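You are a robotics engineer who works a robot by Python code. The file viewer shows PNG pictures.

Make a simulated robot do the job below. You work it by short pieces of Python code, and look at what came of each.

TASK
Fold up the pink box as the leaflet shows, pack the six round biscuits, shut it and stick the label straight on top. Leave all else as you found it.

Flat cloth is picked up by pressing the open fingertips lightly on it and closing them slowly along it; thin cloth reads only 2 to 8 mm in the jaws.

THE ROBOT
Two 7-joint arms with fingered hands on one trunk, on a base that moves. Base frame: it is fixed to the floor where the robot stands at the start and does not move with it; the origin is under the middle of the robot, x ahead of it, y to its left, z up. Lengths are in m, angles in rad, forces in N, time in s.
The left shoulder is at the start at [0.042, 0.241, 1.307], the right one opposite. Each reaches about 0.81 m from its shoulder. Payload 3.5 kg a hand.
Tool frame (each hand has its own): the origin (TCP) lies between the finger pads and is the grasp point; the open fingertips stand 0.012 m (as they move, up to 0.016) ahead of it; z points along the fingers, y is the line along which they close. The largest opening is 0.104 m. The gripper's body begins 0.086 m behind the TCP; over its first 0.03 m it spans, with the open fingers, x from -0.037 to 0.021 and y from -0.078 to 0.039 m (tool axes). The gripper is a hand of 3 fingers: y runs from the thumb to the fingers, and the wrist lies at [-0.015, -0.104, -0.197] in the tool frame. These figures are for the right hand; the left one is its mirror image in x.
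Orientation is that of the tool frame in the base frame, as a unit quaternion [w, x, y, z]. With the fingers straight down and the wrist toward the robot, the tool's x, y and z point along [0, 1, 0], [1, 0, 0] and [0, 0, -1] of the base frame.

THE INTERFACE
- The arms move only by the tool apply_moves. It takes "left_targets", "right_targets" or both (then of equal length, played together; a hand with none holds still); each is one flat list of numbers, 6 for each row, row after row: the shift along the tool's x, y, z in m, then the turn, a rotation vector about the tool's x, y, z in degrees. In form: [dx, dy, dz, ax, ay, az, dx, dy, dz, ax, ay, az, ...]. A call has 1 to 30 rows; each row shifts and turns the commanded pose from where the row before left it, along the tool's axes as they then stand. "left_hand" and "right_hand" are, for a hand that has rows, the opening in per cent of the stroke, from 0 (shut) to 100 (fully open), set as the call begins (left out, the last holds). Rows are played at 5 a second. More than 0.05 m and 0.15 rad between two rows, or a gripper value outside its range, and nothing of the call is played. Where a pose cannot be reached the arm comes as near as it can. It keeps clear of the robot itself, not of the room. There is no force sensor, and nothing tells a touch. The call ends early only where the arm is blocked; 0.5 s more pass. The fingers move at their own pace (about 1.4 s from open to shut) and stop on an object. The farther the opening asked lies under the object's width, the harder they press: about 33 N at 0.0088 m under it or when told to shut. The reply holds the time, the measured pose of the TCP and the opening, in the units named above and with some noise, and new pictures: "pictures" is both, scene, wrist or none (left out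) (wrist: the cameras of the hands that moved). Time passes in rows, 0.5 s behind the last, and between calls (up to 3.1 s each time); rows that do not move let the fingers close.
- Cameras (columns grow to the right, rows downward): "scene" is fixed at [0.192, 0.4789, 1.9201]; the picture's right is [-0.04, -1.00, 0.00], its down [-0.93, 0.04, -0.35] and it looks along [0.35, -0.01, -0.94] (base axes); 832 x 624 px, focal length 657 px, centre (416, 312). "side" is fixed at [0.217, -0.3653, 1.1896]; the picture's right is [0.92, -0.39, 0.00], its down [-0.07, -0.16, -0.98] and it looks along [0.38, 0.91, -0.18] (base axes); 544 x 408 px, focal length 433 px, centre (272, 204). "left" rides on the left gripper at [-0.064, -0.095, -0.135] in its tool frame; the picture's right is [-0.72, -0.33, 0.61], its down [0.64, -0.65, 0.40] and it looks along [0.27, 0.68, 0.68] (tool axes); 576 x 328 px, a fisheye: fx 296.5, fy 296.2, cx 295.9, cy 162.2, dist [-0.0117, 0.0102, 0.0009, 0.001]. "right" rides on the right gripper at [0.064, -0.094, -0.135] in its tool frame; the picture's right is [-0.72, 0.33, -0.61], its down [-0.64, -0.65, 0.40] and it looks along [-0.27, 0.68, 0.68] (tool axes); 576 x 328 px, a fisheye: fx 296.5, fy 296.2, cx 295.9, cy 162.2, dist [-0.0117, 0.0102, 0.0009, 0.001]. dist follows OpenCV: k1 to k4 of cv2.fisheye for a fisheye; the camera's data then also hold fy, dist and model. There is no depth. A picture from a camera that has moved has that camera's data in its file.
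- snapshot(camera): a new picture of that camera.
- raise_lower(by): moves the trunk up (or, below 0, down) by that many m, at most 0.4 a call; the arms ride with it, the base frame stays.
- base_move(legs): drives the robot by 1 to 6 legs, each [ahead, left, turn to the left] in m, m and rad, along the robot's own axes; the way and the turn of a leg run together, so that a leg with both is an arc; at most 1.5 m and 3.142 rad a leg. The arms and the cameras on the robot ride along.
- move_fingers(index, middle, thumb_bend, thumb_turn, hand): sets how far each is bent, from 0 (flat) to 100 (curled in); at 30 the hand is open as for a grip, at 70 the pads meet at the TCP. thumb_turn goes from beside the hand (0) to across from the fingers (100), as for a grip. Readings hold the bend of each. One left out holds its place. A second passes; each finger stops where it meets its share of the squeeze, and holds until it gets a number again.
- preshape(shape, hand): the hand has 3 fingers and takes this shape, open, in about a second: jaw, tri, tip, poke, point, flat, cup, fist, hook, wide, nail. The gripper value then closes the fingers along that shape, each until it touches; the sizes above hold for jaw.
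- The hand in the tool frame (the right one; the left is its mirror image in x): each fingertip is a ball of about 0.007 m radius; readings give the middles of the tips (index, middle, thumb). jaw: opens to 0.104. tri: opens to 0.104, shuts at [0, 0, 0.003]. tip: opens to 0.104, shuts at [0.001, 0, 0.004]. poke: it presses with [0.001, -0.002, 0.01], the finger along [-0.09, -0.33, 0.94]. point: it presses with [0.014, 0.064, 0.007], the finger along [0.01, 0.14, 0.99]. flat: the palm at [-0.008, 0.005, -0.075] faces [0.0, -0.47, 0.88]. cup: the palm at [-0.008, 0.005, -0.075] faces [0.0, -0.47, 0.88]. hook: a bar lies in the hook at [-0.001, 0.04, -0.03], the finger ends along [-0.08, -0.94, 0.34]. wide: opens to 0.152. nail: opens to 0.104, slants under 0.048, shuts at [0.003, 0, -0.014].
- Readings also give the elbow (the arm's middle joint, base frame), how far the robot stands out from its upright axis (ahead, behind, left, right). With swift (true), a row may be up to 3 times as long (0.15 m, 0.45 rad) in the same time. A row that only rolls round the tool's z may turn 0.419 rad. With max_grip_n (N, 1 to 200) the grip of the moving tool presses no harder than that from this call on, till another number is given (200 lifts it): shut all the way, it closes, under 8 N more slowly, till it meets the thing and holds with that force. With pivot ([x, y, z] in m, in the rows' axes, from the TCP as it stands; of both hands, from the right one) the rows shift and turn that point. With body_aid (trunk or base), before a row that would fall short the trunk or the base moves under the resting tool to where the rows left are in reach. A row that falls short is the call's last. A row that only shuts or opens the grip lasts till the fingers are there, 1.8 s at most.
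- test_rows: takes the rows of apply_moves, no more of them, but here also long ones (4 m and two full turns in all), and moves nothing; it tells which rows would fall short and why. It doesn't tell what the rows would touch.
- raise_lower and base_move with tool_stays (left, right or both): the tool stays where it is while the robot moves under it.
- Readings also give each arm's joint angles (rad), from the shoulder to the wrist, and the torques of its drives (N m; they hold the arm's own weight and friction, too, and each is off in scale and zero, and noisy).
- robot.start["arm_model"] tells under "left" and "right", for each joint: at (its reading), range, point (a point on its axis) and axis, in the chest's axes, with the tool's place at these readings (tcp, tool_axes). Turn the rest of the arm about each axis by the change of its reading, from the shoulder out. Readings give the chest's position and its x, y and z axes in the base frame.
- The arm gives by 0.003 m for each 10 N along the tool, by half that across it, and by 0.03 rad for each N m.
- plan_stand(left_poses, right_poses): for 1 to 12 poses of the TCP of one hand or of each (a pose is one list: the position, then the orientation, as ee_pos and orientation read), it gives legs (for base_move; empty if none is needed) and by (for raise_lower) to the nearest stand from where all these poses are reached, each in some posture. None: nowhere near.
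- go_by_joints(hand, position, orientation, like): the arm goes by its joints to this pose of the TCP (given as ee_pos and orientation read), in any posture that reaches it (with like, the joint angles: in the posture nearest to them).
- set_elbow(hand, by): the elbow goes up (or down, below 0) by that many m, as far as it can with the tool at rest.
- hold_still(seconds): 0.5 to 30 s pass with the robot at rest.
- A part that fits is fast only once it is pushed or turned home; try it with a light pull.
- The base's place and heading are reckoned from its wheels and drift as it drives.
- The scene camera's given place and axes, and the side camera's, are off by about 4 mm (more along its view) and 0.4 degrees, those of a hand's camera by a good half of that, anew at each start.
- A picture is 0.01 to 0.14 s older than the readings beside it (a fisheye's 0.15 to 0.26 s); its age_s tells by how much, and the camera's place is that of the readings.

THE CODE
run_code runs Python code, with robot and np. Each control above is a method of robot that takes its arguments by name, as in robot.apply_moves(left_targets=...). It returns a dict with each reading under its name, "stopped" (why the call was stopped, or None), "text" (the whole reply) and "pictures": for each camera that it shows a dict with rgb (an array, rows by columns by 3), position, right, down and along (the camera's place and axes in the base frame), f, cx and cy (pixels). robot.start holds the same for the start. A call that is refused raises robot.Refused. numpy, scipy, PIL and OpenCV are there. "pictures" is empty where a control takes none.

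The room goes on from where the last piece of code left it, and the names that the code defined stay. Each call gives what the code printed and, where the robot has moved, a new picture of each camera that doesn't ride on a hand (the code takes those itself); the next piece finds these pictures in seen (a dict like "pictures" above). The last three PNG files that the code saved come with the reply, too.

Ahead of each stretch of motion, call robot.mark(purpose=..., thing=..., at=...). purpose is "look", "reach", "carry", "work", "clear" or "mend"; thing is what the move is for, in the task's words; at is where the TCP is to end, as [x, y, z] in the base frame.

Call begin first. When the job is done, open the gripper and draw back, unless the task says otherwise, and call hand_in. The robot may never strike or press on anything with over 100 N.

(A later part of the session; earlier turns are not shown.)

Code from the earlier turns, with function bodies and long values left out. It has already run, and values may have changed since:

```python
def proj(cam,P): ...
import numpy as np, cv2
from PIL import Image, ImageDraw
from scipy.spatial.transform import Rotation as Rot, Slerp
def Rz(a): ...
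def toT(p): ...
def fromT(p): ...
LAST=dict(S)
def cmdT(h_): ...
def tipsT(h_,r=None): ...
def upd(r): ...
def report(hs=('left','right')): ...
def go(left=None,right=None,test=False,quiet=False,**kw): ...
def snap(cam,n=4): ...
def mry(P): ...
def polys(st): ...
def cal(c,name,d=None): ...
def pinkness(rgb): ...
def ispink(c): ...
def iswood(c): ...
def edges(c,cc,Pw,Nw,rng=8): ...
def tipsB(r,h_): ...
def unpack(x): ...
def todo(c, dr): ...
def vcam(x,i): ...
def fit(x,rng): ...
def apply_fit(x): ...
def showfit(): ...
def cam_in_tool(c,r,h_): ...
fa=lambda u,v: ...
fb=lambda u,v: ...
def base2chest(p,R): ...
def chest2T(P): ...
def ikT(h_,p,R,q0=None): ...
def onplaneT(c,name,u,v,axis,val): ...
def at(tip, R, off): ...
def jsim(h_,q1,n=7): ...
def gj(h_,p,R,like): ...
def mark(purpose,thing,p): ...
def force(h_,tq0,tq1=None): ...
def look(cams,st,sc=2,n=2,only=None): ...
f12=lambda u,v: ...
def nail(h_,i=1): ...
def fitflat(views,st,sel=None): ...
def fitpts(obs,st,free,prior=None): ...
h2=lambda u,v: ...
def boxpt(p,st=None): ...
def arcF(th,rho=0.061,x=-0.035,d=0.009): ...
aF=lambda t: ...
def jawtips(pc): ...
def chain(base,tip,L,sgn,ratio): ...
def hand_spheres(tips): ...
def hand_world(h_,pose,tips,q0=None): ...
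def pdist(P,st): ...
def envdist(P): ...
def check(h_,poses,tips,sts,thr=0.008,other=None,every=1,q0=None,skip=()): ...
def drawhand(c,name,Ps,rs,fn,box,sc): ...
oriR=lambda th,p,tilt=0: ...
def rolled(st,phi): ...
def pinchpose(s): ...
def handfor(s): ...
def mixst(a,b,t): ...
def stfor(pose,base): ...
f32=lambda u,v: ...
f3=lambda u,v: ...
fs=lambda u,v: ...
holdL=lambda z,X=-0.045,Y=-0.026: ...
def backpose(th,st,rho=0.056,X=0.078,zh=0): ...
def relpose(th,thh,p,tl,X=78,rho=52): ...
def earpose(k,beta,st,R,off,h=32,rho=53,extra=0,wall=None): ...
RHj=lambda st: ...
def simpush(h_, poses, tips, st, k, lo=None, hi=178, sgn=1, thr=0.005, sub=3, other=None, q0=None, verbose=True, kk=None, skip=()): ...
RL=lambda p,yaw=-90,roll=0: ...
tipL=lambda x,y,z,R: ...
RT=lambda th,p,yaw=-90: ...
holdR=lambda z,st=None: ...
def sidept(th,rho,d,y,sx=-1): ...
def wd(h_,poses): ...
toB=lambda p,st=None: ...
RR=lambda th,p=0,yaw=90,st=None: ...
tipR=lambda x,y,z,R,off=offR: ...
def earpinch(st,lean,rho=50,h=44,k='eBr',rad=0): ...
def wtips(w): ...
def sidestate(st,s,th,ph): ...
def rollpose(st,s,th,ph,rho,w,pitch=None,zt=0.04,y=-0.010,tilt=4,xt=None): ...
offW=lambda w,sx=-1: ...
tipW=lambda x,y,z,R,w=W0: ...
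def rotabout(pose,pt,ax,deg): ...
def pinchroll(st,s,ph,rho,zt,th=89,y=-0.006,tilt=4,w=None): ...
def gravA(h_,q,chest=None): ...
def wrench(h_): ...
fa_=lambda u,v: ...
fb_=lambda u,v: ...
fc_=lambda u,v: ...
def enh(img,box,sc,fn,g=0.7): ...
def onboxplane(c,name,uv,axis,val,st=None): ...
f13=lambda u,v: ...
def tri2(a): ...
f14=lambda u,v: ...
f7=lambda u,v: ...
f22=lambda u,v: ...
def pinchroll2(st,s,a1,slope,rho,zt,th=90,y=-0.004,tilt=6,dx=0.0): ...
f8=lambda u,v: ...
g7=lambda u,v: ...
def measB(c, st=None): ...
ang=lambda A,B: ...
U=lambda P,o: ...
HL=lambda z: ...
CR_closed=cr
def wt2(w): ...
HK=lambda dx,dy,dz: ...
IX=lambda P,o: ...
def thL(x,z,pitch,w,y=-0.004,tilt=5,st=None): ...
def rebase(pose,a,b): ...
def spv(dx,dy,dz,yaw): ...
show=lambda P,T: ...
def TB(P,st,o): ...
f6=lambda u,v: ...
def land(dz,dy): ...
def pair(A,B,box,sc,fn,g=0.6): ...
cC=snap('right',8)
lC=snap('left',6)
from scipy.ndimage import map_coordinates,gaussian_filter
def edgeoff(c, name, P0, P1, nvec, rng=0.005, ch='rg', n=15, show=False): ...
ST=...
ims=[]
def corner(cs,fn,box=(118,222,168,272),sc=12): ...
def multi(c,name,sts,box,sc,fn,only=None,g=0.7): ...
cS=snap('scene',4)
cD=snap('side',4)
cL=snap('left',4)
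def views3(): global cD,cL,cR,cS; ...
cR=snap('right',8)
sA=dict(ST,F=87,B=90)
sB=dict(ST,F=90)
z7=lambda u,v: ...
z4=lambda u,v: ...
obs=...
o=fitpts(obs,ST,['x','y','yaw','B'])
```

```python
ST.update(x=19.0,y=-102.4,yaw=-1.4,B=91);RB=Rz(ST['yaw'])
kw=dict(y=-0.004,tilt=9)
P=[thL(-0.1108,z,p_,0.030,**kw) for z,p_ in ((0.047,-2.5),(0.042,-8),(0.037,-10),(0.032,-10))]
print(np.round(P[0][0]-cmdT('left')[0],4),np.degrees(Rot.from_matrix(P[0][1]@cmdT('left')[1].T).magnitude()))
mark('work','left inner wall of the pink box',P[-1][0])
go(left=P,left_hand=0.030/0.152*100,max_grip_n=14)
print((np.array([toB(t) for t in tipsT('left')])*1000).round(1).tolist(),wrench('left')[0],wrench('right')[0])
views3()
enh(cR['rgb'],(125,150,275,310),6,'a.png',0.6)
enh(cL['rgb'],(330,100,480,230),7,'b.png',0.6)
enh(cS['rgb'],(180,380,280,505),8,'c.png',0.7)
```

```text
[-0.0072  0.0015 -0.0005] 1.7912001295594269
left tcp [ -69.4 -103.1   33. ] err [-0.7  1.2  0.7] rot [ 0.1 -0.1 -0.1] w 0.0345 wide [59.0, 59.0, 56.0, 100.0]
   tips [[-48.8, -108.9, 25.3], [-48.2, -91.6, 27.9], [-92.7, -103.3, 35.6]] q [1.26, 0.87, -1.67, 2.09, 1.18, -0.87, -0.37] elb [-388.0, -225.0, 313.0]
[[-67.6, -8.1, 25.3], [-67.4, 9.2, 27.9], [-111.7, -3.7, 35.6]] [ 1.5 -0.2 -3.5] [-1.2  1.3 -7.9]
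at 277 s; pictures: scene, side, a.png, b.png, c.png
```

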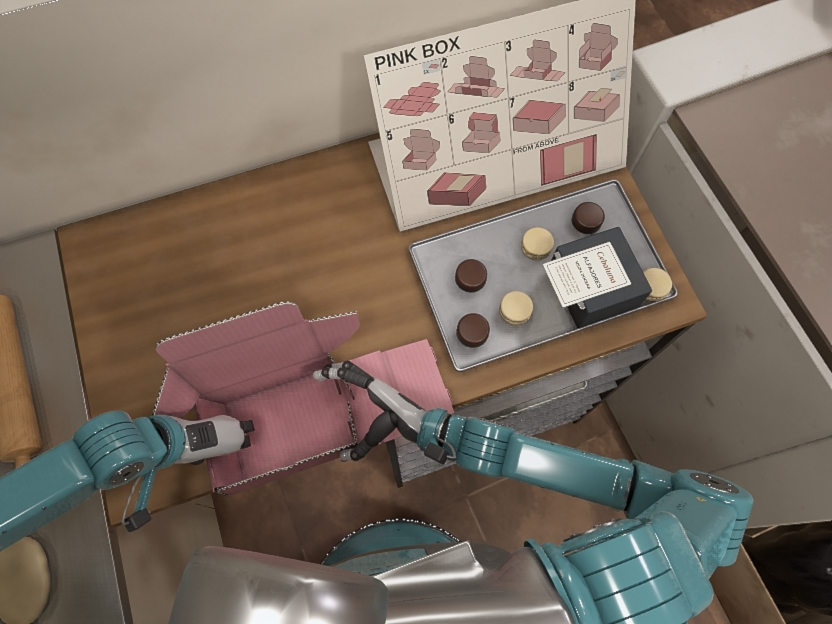

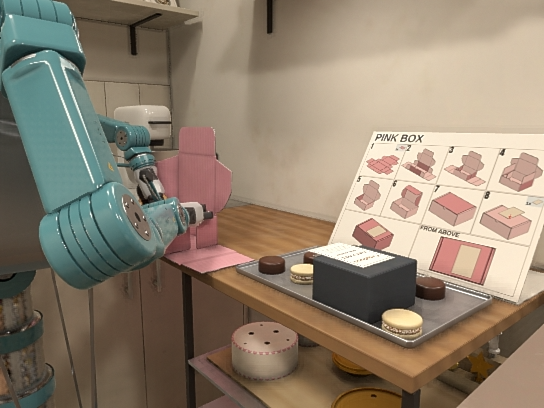

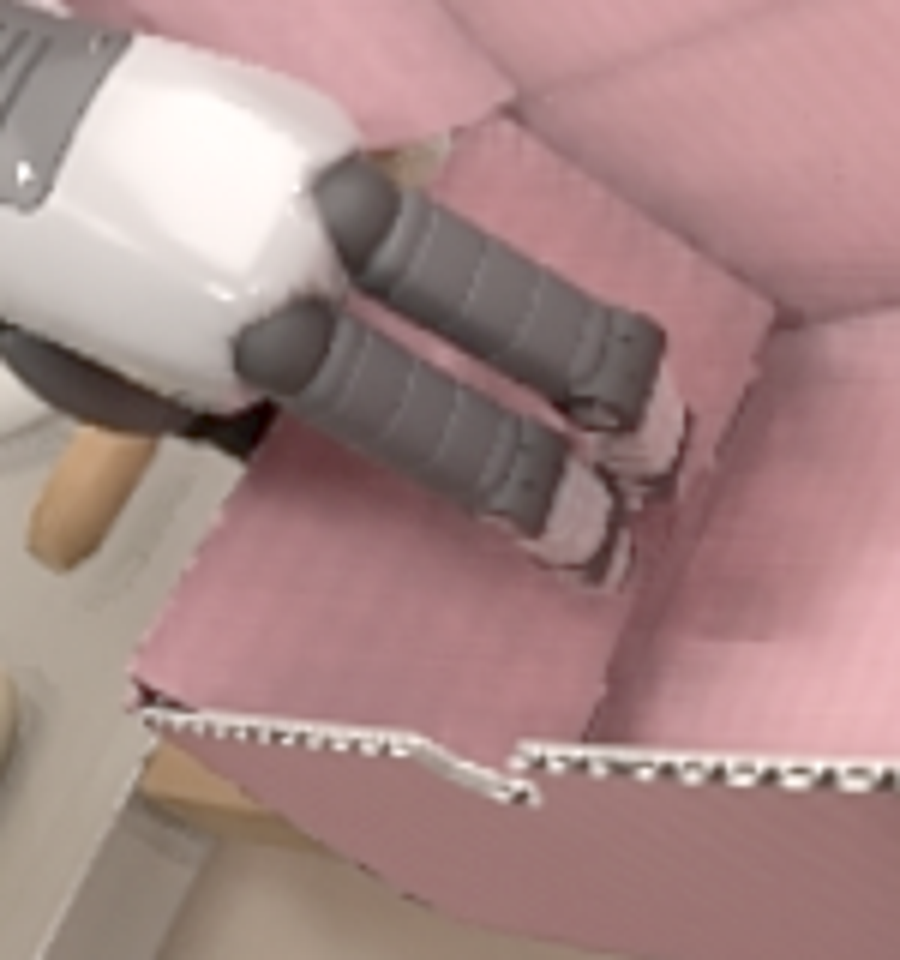

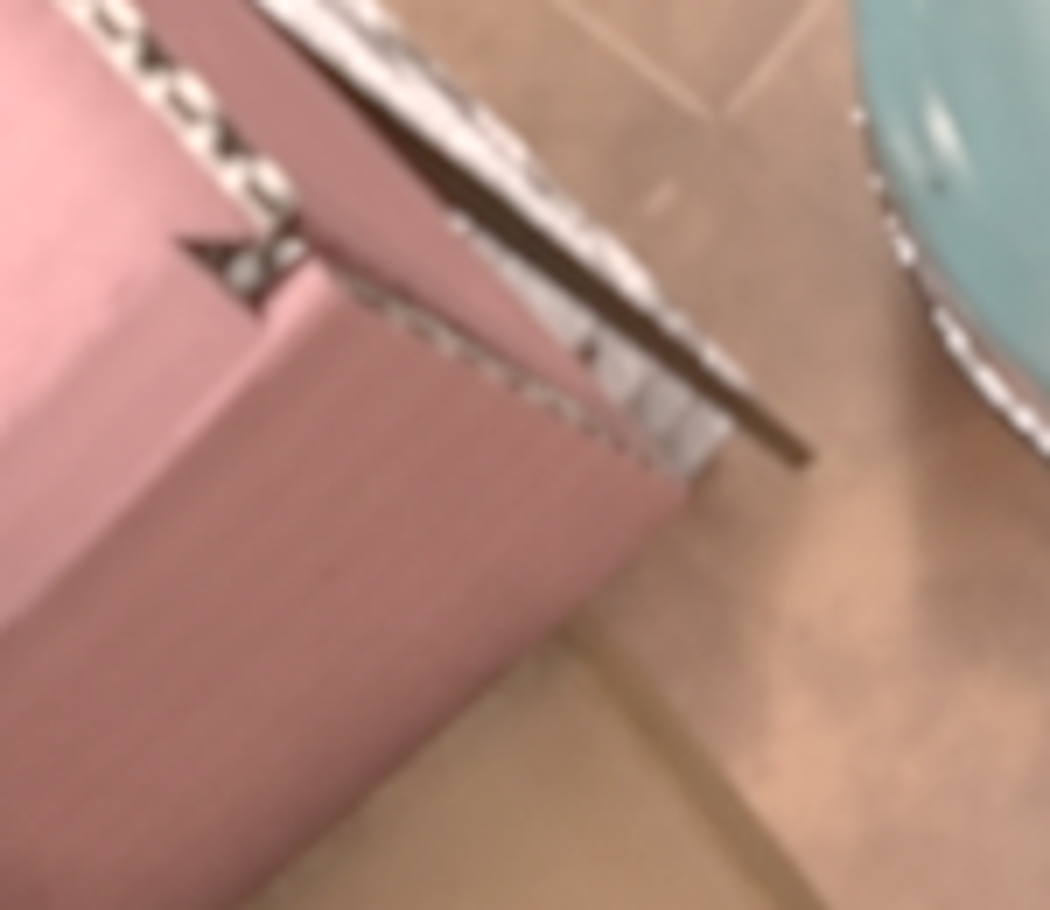

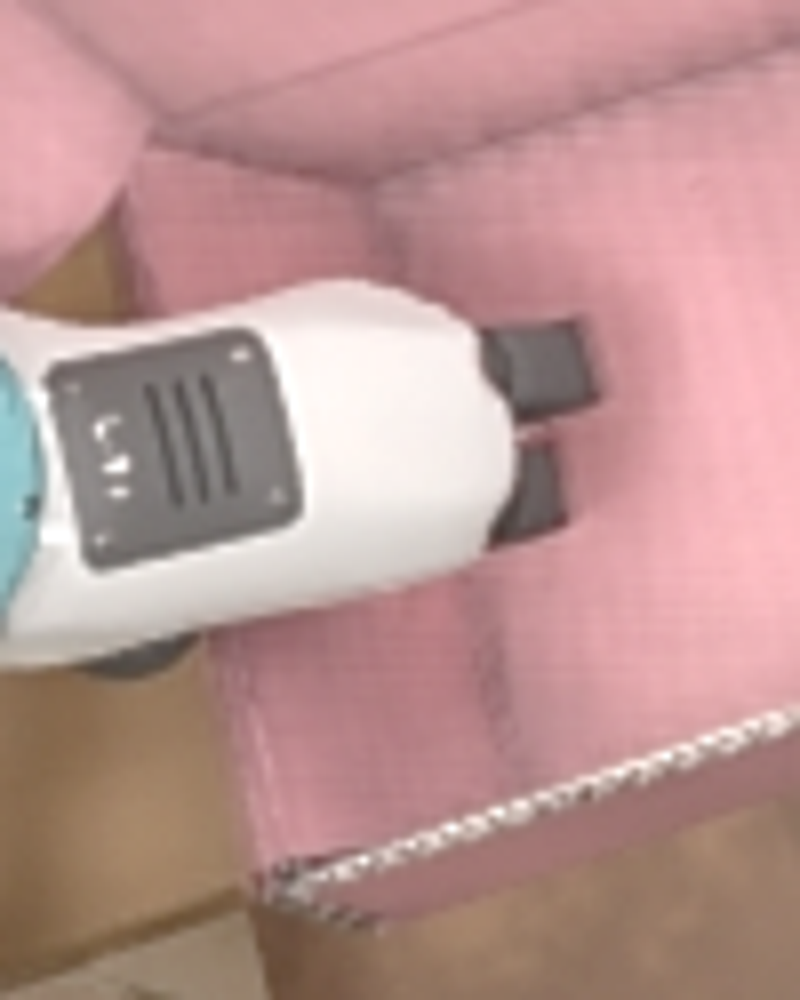

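```python
cLa=cL;cRa=cR
P=[thL(-0.1112,0.029,-10,0.011,**kw),thL(-0.1108,0.026,-10,0.010,**kw),thL(-0.1108,0.024,-10,0.010,**kw),thL(-0.1108,0.024,-10,0.010,**kw)]
mark('work','left inner wall of the pink box',P[-1][0])
go(left=P,left_hand=0,max_grip_n=14)
print((np.array([toB(t) for t in tipsT('left')])*1000).round(1).tolist(),wrench('left')[0],wrench('right')[0])
views3()
enh(cR['rgb'],(125,150,275,310),6,'a.png',0.6)
enh(cL['rgb'],(330,100,480,230),7,'b.png',0.6)
enh(cS['rgb'],(180,380,280,505),8,'c.png',0.7)
```

```text
left tcp [ -77.2 -103.9   27.4] err [1.4 0.3 2.1] rot [ 0.4 -0.4  0. ] w 0.0169 wide [69.0, 68.0, 64.0, 100.0]
   tips [[-67.5, -109.2, 22.6], [-65.6, -92.9, 25.0], [-87.1, -103.3, 27.6]] q [1.27, 0.9, -1.7, 2.08, 1.19, -0.83, -0.4] elb [-391.0, -232.0, 315.0]
[[-86.3, -8.9, 22.6], [-84.8, 7.4, 25.0], [-106.0, -3.5, 27.6]] [-0.8  0.9 -6.2] [-0.2 -0.7 -7.1]
at 278 s; pictures: scene, side, a.png, b.png, c.png
```

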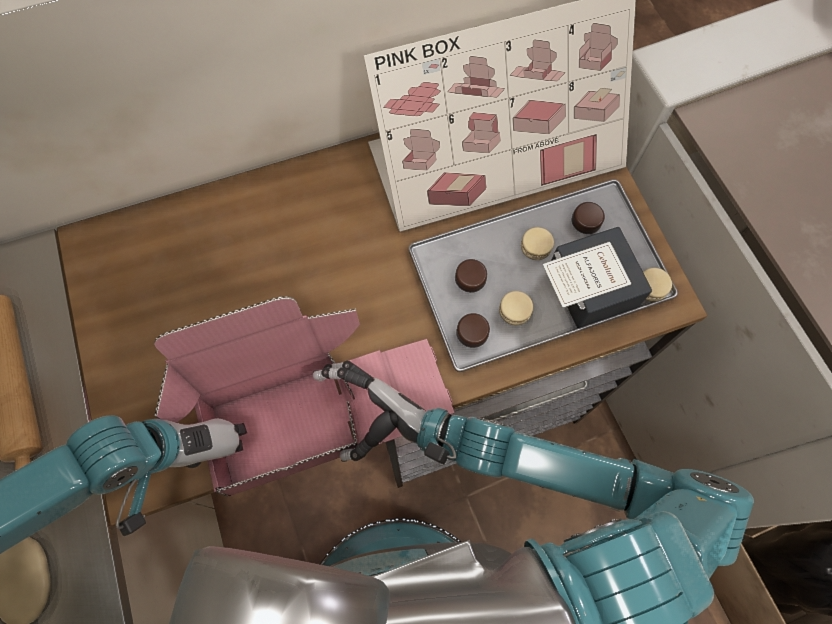

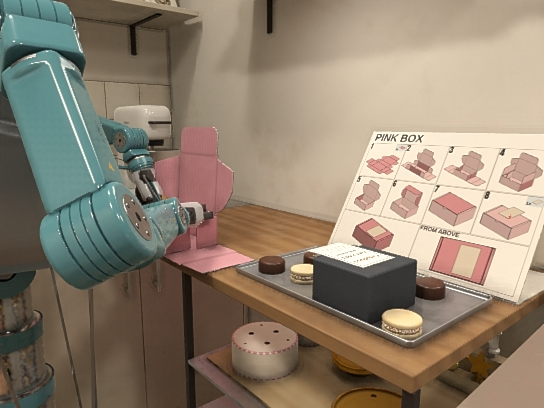

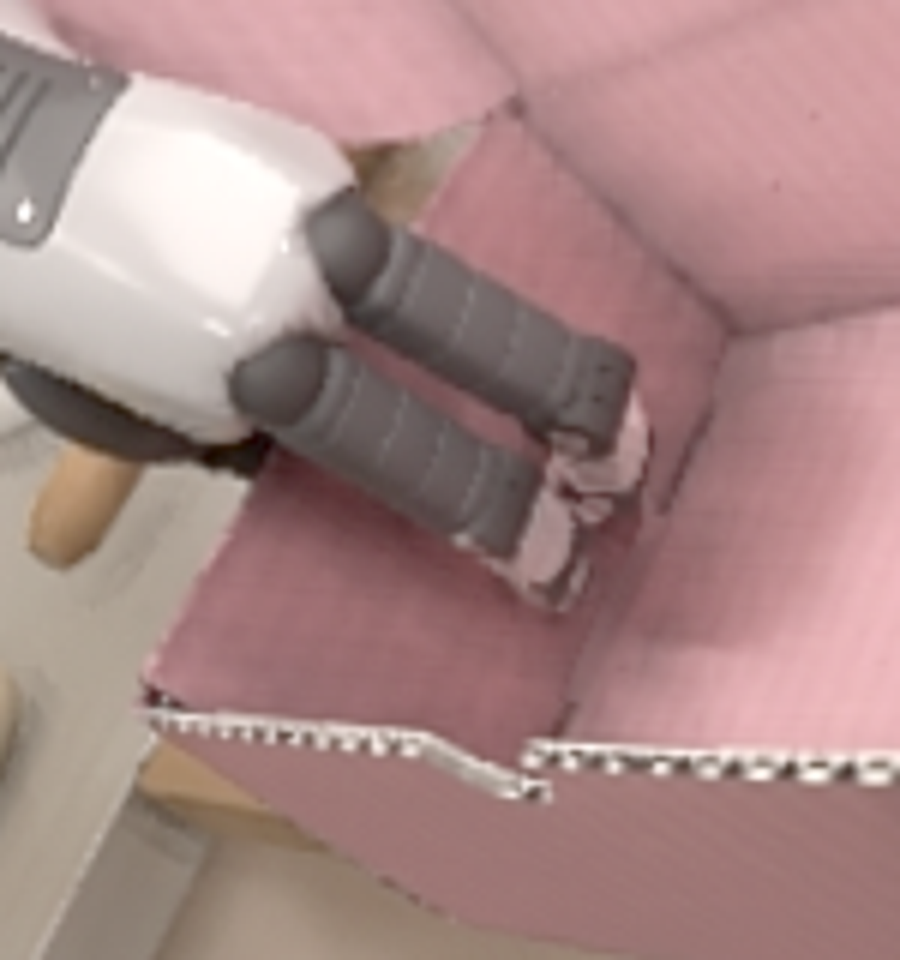

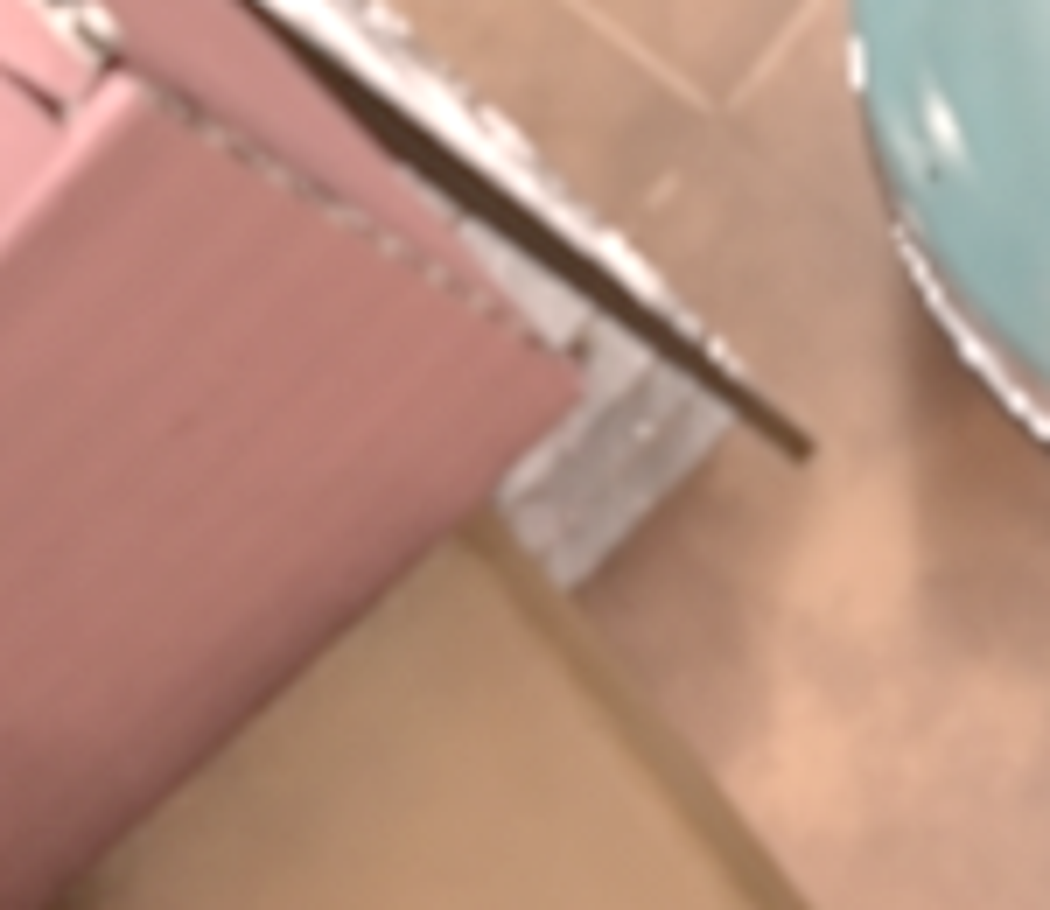

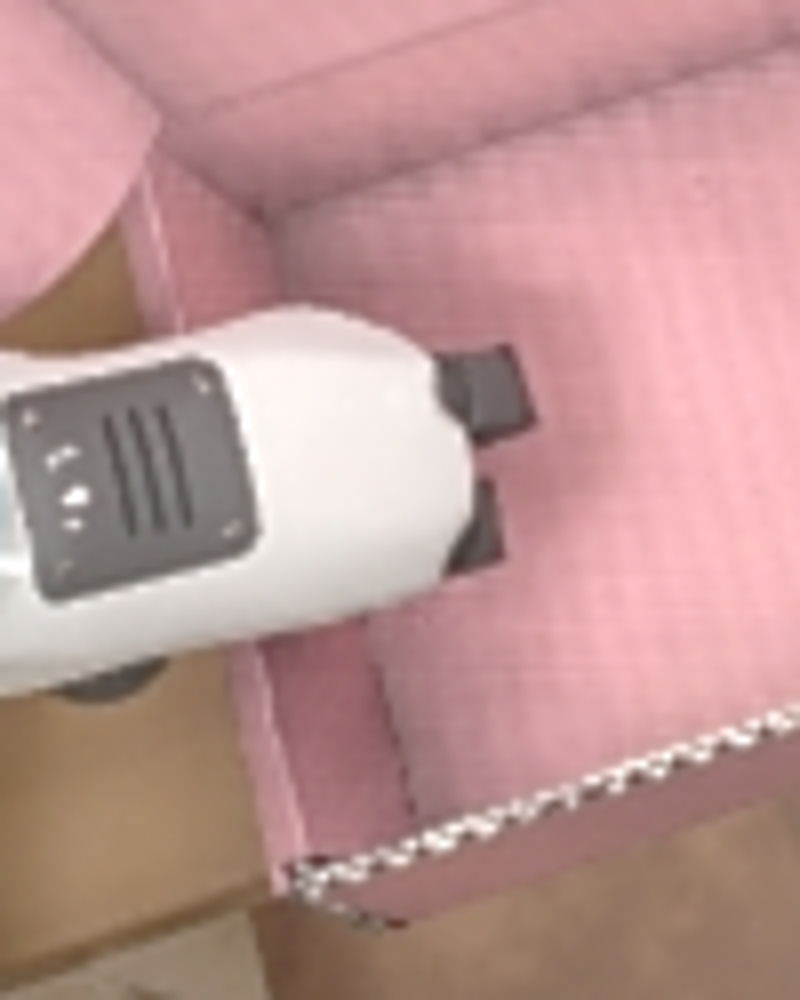

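```python
cR=snap('right',12);cL=snap('left',8)
enh(cR['rgb'],(195,195,265,285),12,'a.png',0.6)
enh(cL['rgb'],(290,70,390,170),10,'b.png',0.7)
enh(cR['rgb'],(135,245,185,290),20,'c.png',0.6)
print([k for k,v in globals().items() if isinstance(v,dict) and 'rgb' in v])
```

```text
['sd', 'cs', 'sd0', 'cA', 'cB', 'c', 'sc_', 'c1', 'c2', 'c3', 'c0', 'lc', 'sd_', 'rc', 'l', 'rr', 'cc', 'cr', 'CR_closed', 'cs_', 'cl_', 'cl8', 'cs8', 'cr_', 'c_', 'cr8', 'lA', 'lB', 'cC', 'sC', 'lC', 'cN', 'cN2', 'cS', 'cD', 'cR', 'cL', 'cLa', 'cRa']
at 278 s; pictures: a.png, b.png, c.png
```

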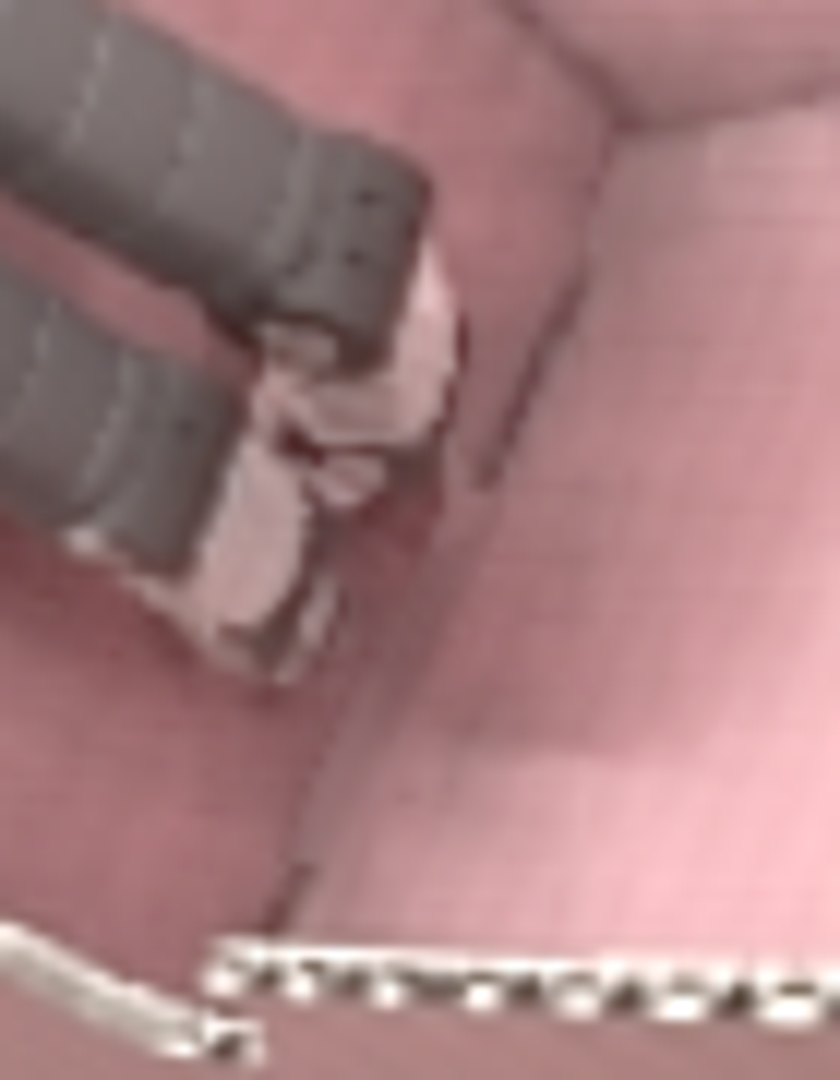

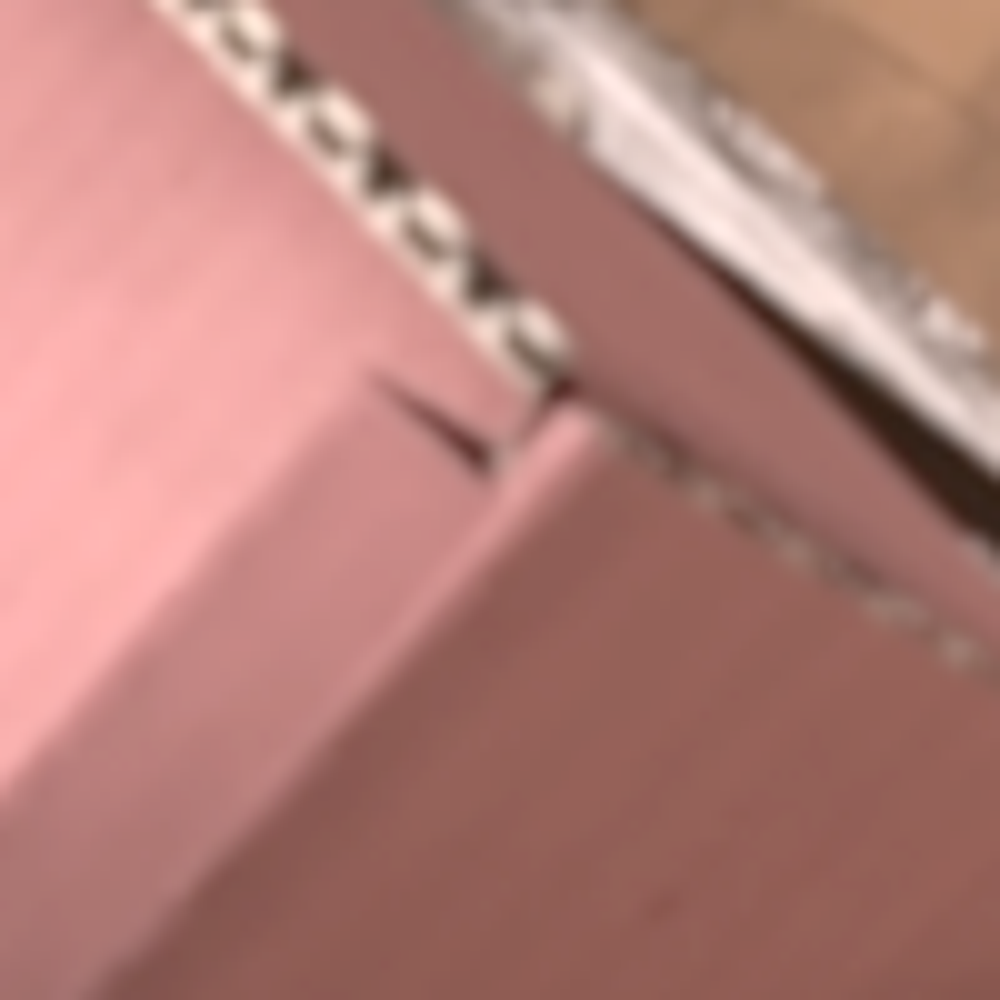

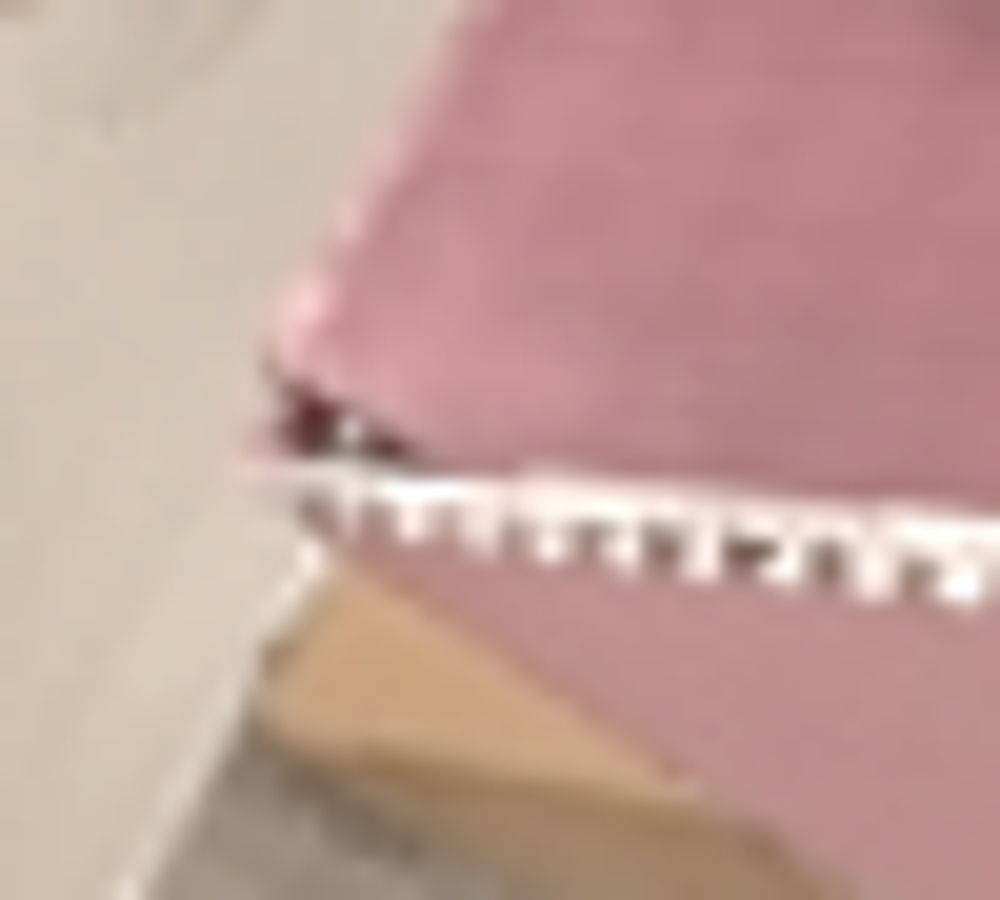

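```python
def loc(c,name,P): return proj(cal(c,name),fromT(np.array(P)))
def cropat(c,uv,hw,sc,g=0.6):
    u,v=int(round(uv[0])),int(round(uv[1]))
    a=c['rgb'][max(0,v-hw):v+hw,max(0,u-hw):u+hw].astype(float);a=(a/np.percentile(a,99.5)).clip(0,1)**g*255
    return np.array(Image.fromarray(a.astype(np.uint8)).resize((2*hw*sc,2*hw*sc),Image.BICUBIC))
for k in ('CR_closed','cC','cN','cN2','cR','lC','lA','lB','cL'):
    print(k,toT(globals()[k]['position']).round(3))
Pc=boxpt((-0.098,-0.068,0.074))
ims=[cropat(c,loc(c,'right',Pc),22,12) for c in (CR_closed,cC,cR)]
Image.fromarray(np.hstack(ims)).save('a.png')
Pb=boxpt((-0.095,0.02,0.0))
ims=[cropat(c,loc(c,'right',Pb),44,6) for c in (CR_closed,cC,cR)]
Image.fromarray(np.hstack(ims)).save('b.png')
ims=[cropat(c,loc(c,'left',Pc),40,9) for c in (lC,cL)]
Image.fromarray(np.hstack(ims)).save('c.png')
```

```text
CR_closed [ 0.199 -0.204  0.183]
cC [ 0.203 -0.258  0.145]
cN [ 0.203 -0.258  0.145]
cN2 [ 0.203 -0.258  0.145]
cR [ 0.204 -0.232  0.179]
lC [-0.148 -0.188  0.17 ]
lA [-0.147 -0.188  0.167]
lB [-0.152 -0.188  0.164]
cL [-0.151 -0.19   0.164]
Traceback (most recent call last):
  File "code208", line 9, in <module>
    ims=[cropat(c,loc(c,'right',Pc),22,12) for c in (CR_closed,cC,cR)]
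         ~~~~~~^^^^^^^^^^^^^^^^^^^^^^^^^^^
  File "code208", line 3, in cropat
    u,v=int(round(uv[0])),int(round(uv[1]))
            ~~~~~^^^^^^^
TypeError: type numpy.ndarray doesn't define __round__ method
at 278 s; pictures: none, as the robot has not moved
```

```python
def loc(c,name,P): return np.ravel(proj(cal(c,name),fromT(np.array(P))))
Pc=boxpt((-0.098,-0.068,0.074))
ims=[cropat(c,loc(c,'right',Pc),22,12) for c in (CR_closed,cC,cR)]
Image.fromarray(np.hstack(ims)).save('a.png')
Pb=boxpt((-0.095,0.02,0.0))
ims=[cropat(c,loc(c,'right',Pb),44,6) for c in (CR_closed,cC,cR)]
Image.fromarray(np.hstack(ims)).save('b.png')
ims=[cropat(c,loc(c,'left',Pc),40,9) for c in (lC,cL)]
Image.fromarray(np.hstack(ims)).save('c.png')
```

```text
at 278 s; pictures: a.png, b.png, c.png
```

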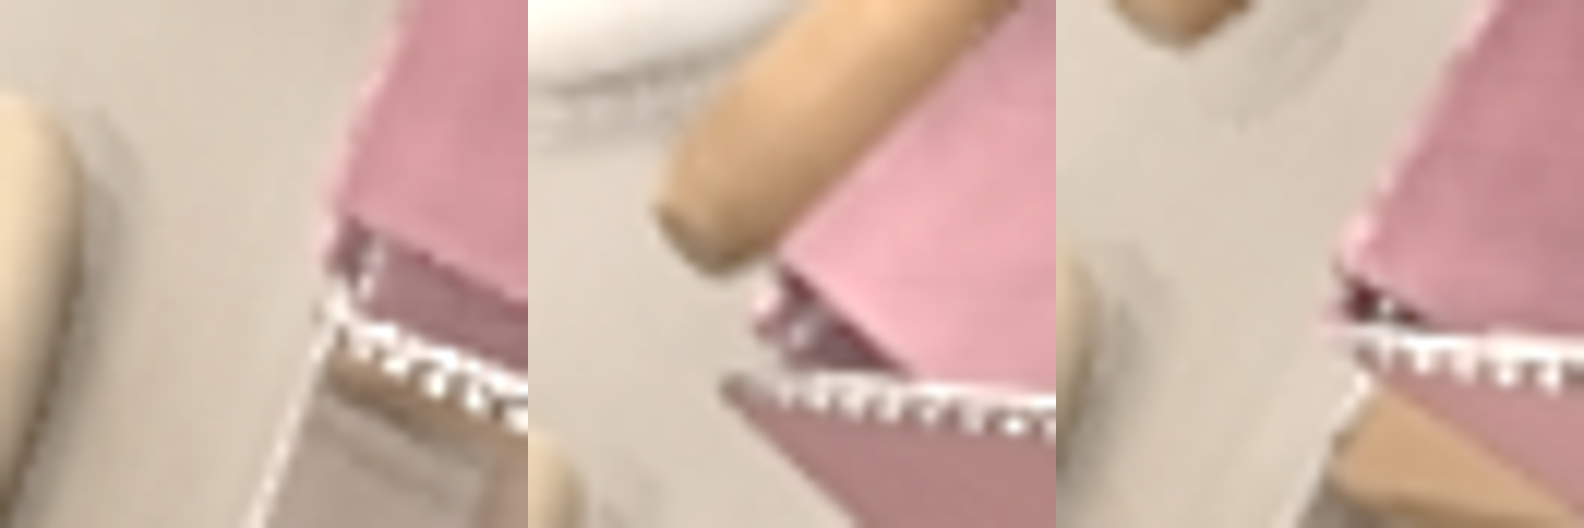

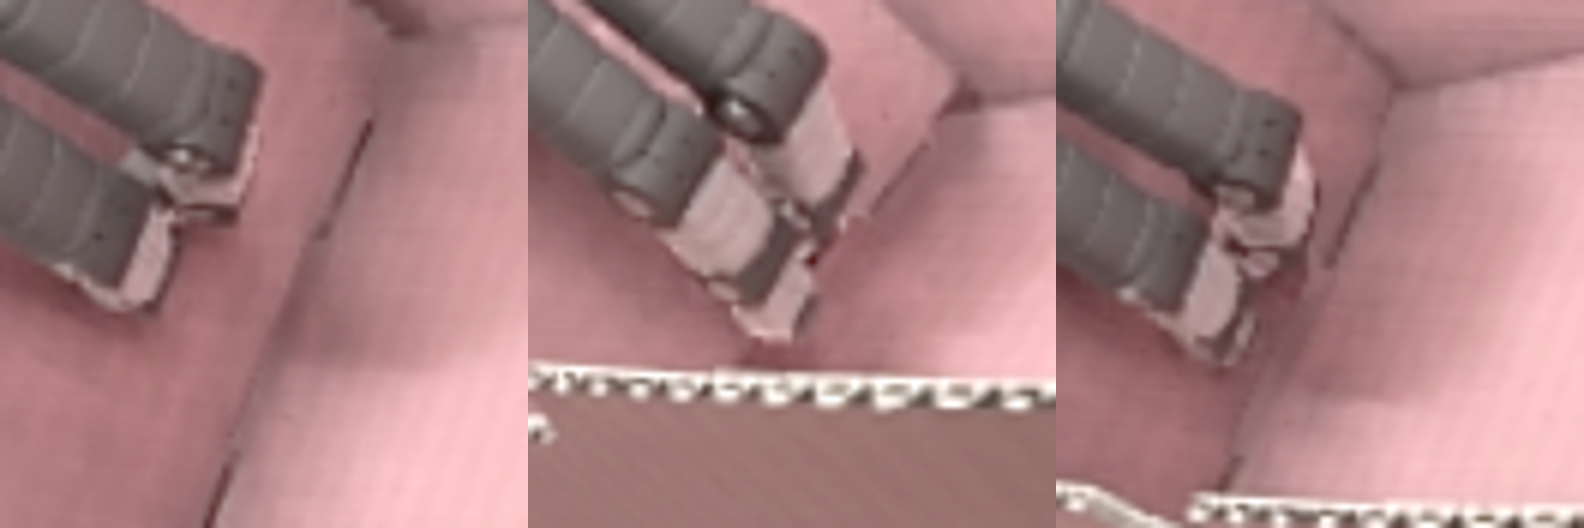

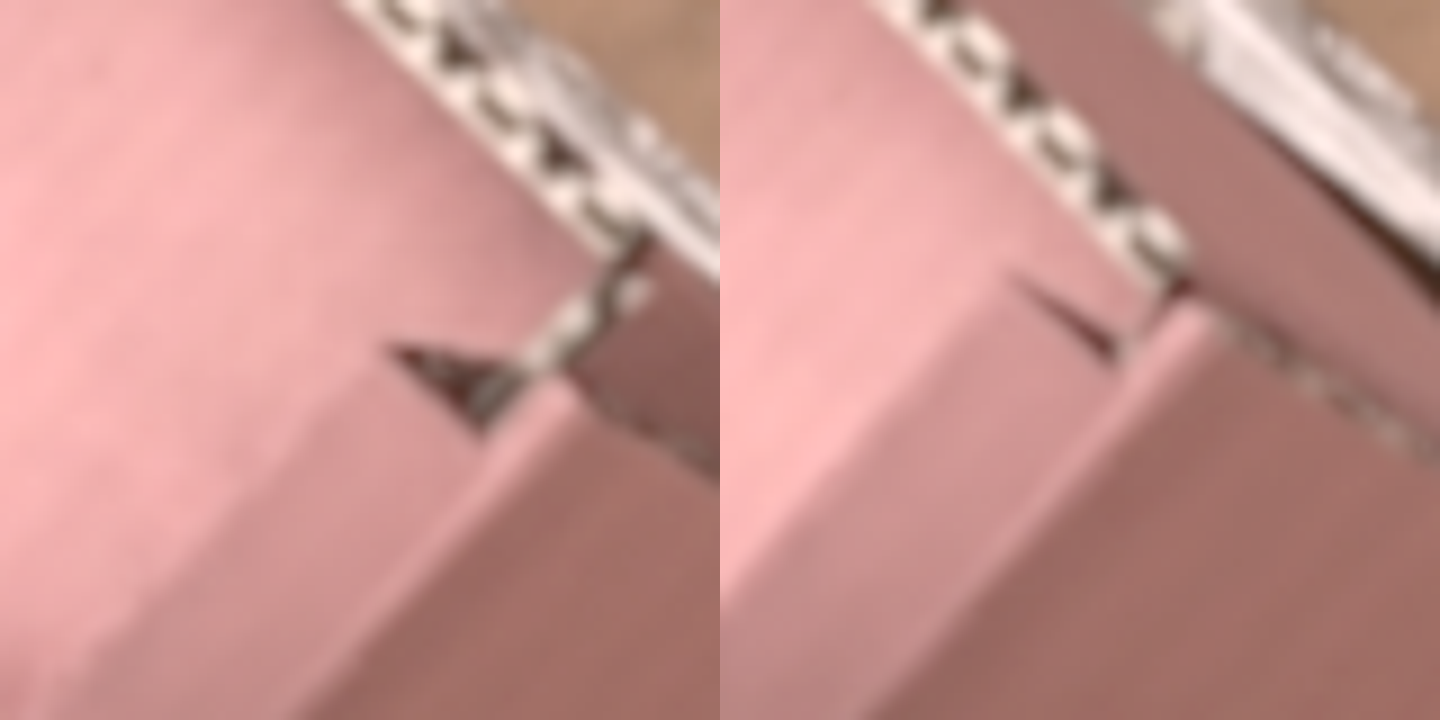

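```python
def rectplane(c,name,O_,a,b,ar,br,ppm):
    A=np.arange(ar[0],ar[1],1/ppm);B=np.arange(br[1],br[0],-1/ppm)
    G=np.array(O_)+A[None,:,None]*np.array(a)+B[:,None,None]*np.array(b)
    uv=proj(cal(c,name),fromT(G.reshape(-1,3))).reshape(len(B),len(A),2).astype(np.float32)
    return cv2.remap(c['rgb'].astype(np.float32),uv[...,0],uv[...,1],cv2.INTER_CUBIC)
cR=snap('right',24)
im=rectplane(cR,'right',boxpt((-0.0925,0,0)),RB[:,1],[0,0,1],(-0.05,0.08),(-0.02,0.02),10000)
g=im.mean(2);hp=g/gaussian_filter(g,60)
Image.fromarray(np.vstack([(im.clip(0,255)),np.repeat(((hp-1)*700+140).clip(0,255)[...,None],3,2)]).astype(np.uint8)).save('a.png')
cS=snap('scene',16)
im=rectplane(cS,'scene',boxpt((0,0,0)),RB[:,1],-RB[:,0],(-0.085,0.085),(0.075,0.125),8000)
g=im.mean(2);hp=g/gaussian_filter(g,80)
Image.fromarray(np.vstack([(im.clip(0,255)),np.repeat(((hp-1)*500+140).clip(0,255)[...,None],3,2)]).astype(np.uint8)).save('b.png')
im=rectplane(cR,'right',boxpt((-0.0925,0,0)),RB[:,1],[0,0,1],(-0.085,0.085),(0.055,0.095),8000)
Image.fromarray(im.clip(0,255).astype(np.uint8)).save('c.png')
```

```text
at 278 s; pictures: a.png, b.png, c.png
```

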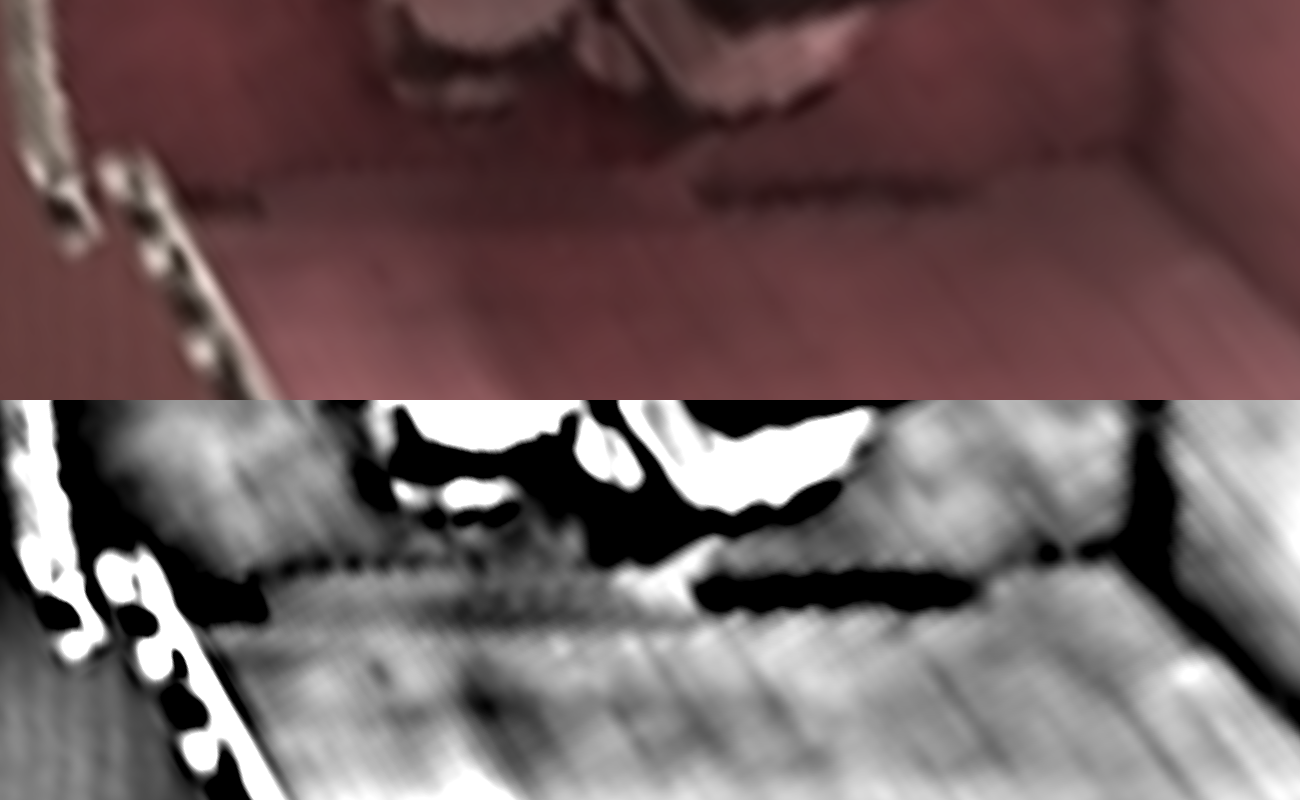

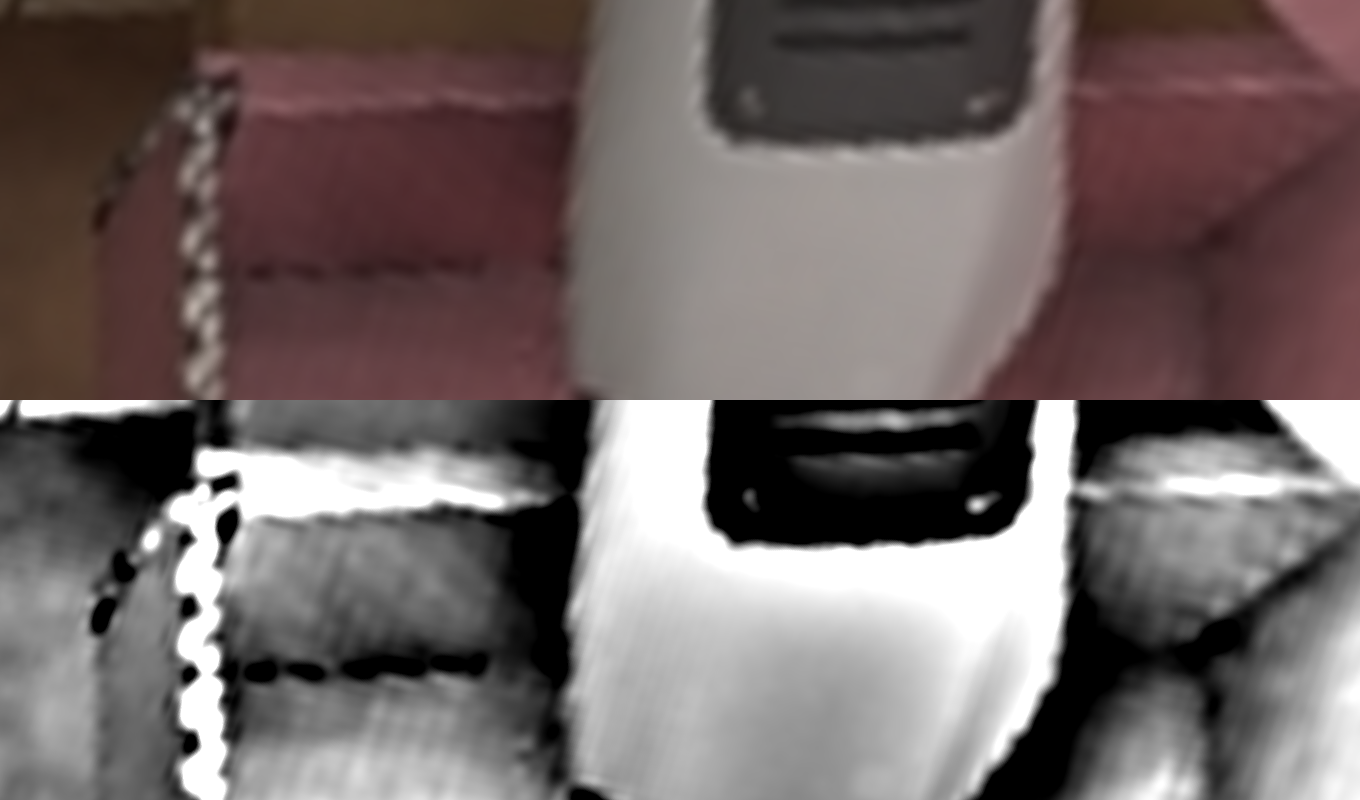

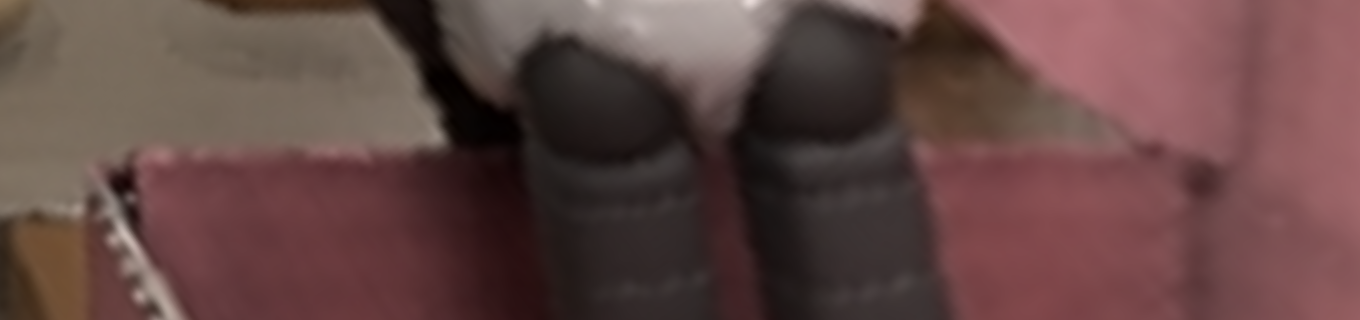

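```python
print(LAST['left_fingertips'],LAST['left_bend'])
def foot(c,n=None):
    im=rectplane(c,'right',boxpt((-0.0925,0,0)),RB[:,1],[0,0,1],(-0.04,0.08),(-0.012,0.014),10000)
    g=im.mean(2);hp=g/gaussian_filter(g,40)
    return np.repeat(((hp-1)*450+150).clip(0,255)[...,None],3,2).astype(np.uint8)
FOOT=[foot(cR)];RID=[cropat(cL,loc(cL,'left',Pc),30,8)]
def footstep():
    global cR,cL
    cR=snap('right',16);cL=snap('left',6)
    FOOT.append(foot(cR));RID.append(cropat(cL,loc(cL,'left',Pc),30,8))
    Image.fromarray(np.vstack(FOOT[-4:])).save('a.png');Image.fromarray(np.hstack(RID[-3:])).save('b.png')
    T_=np.array([toB(t) for t in tipsT('left')])*1000
    print(T_.round(1).tolist(),'gap',(T_[:2,0].mean()-T_[2,0]-15).round(1),LAST['left_bend'],LAST['left_grip_width'],wrench('left')[0],wrench('right')[0])
mark('work','left inner wall of the pink box',cmdT('left')[0])
upd(robot.move_fingers(hand='left',index=68.3,middle=67.3))
footstep()
```

```text
[[-0.0058, 0.0103, 0.0022], [0.0107, 0.0119, 0.0023], [0.0004, -0.0098, 0.0015]] [69.0, 68.0, 64.0, 100.0]
[[-84.1, -7.7, 20.0], [-86.0, 10.9, 22.8], [-109.1, -2.4, 26.6]] gap 9.1 [68.0, 67.0, 64.0, 100.0] 0.0105 [-1.   0.1 -2.5] [-2.8  1.4 -8.1]
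at 279 s; pictures: scene, side, a.png, b.png
```

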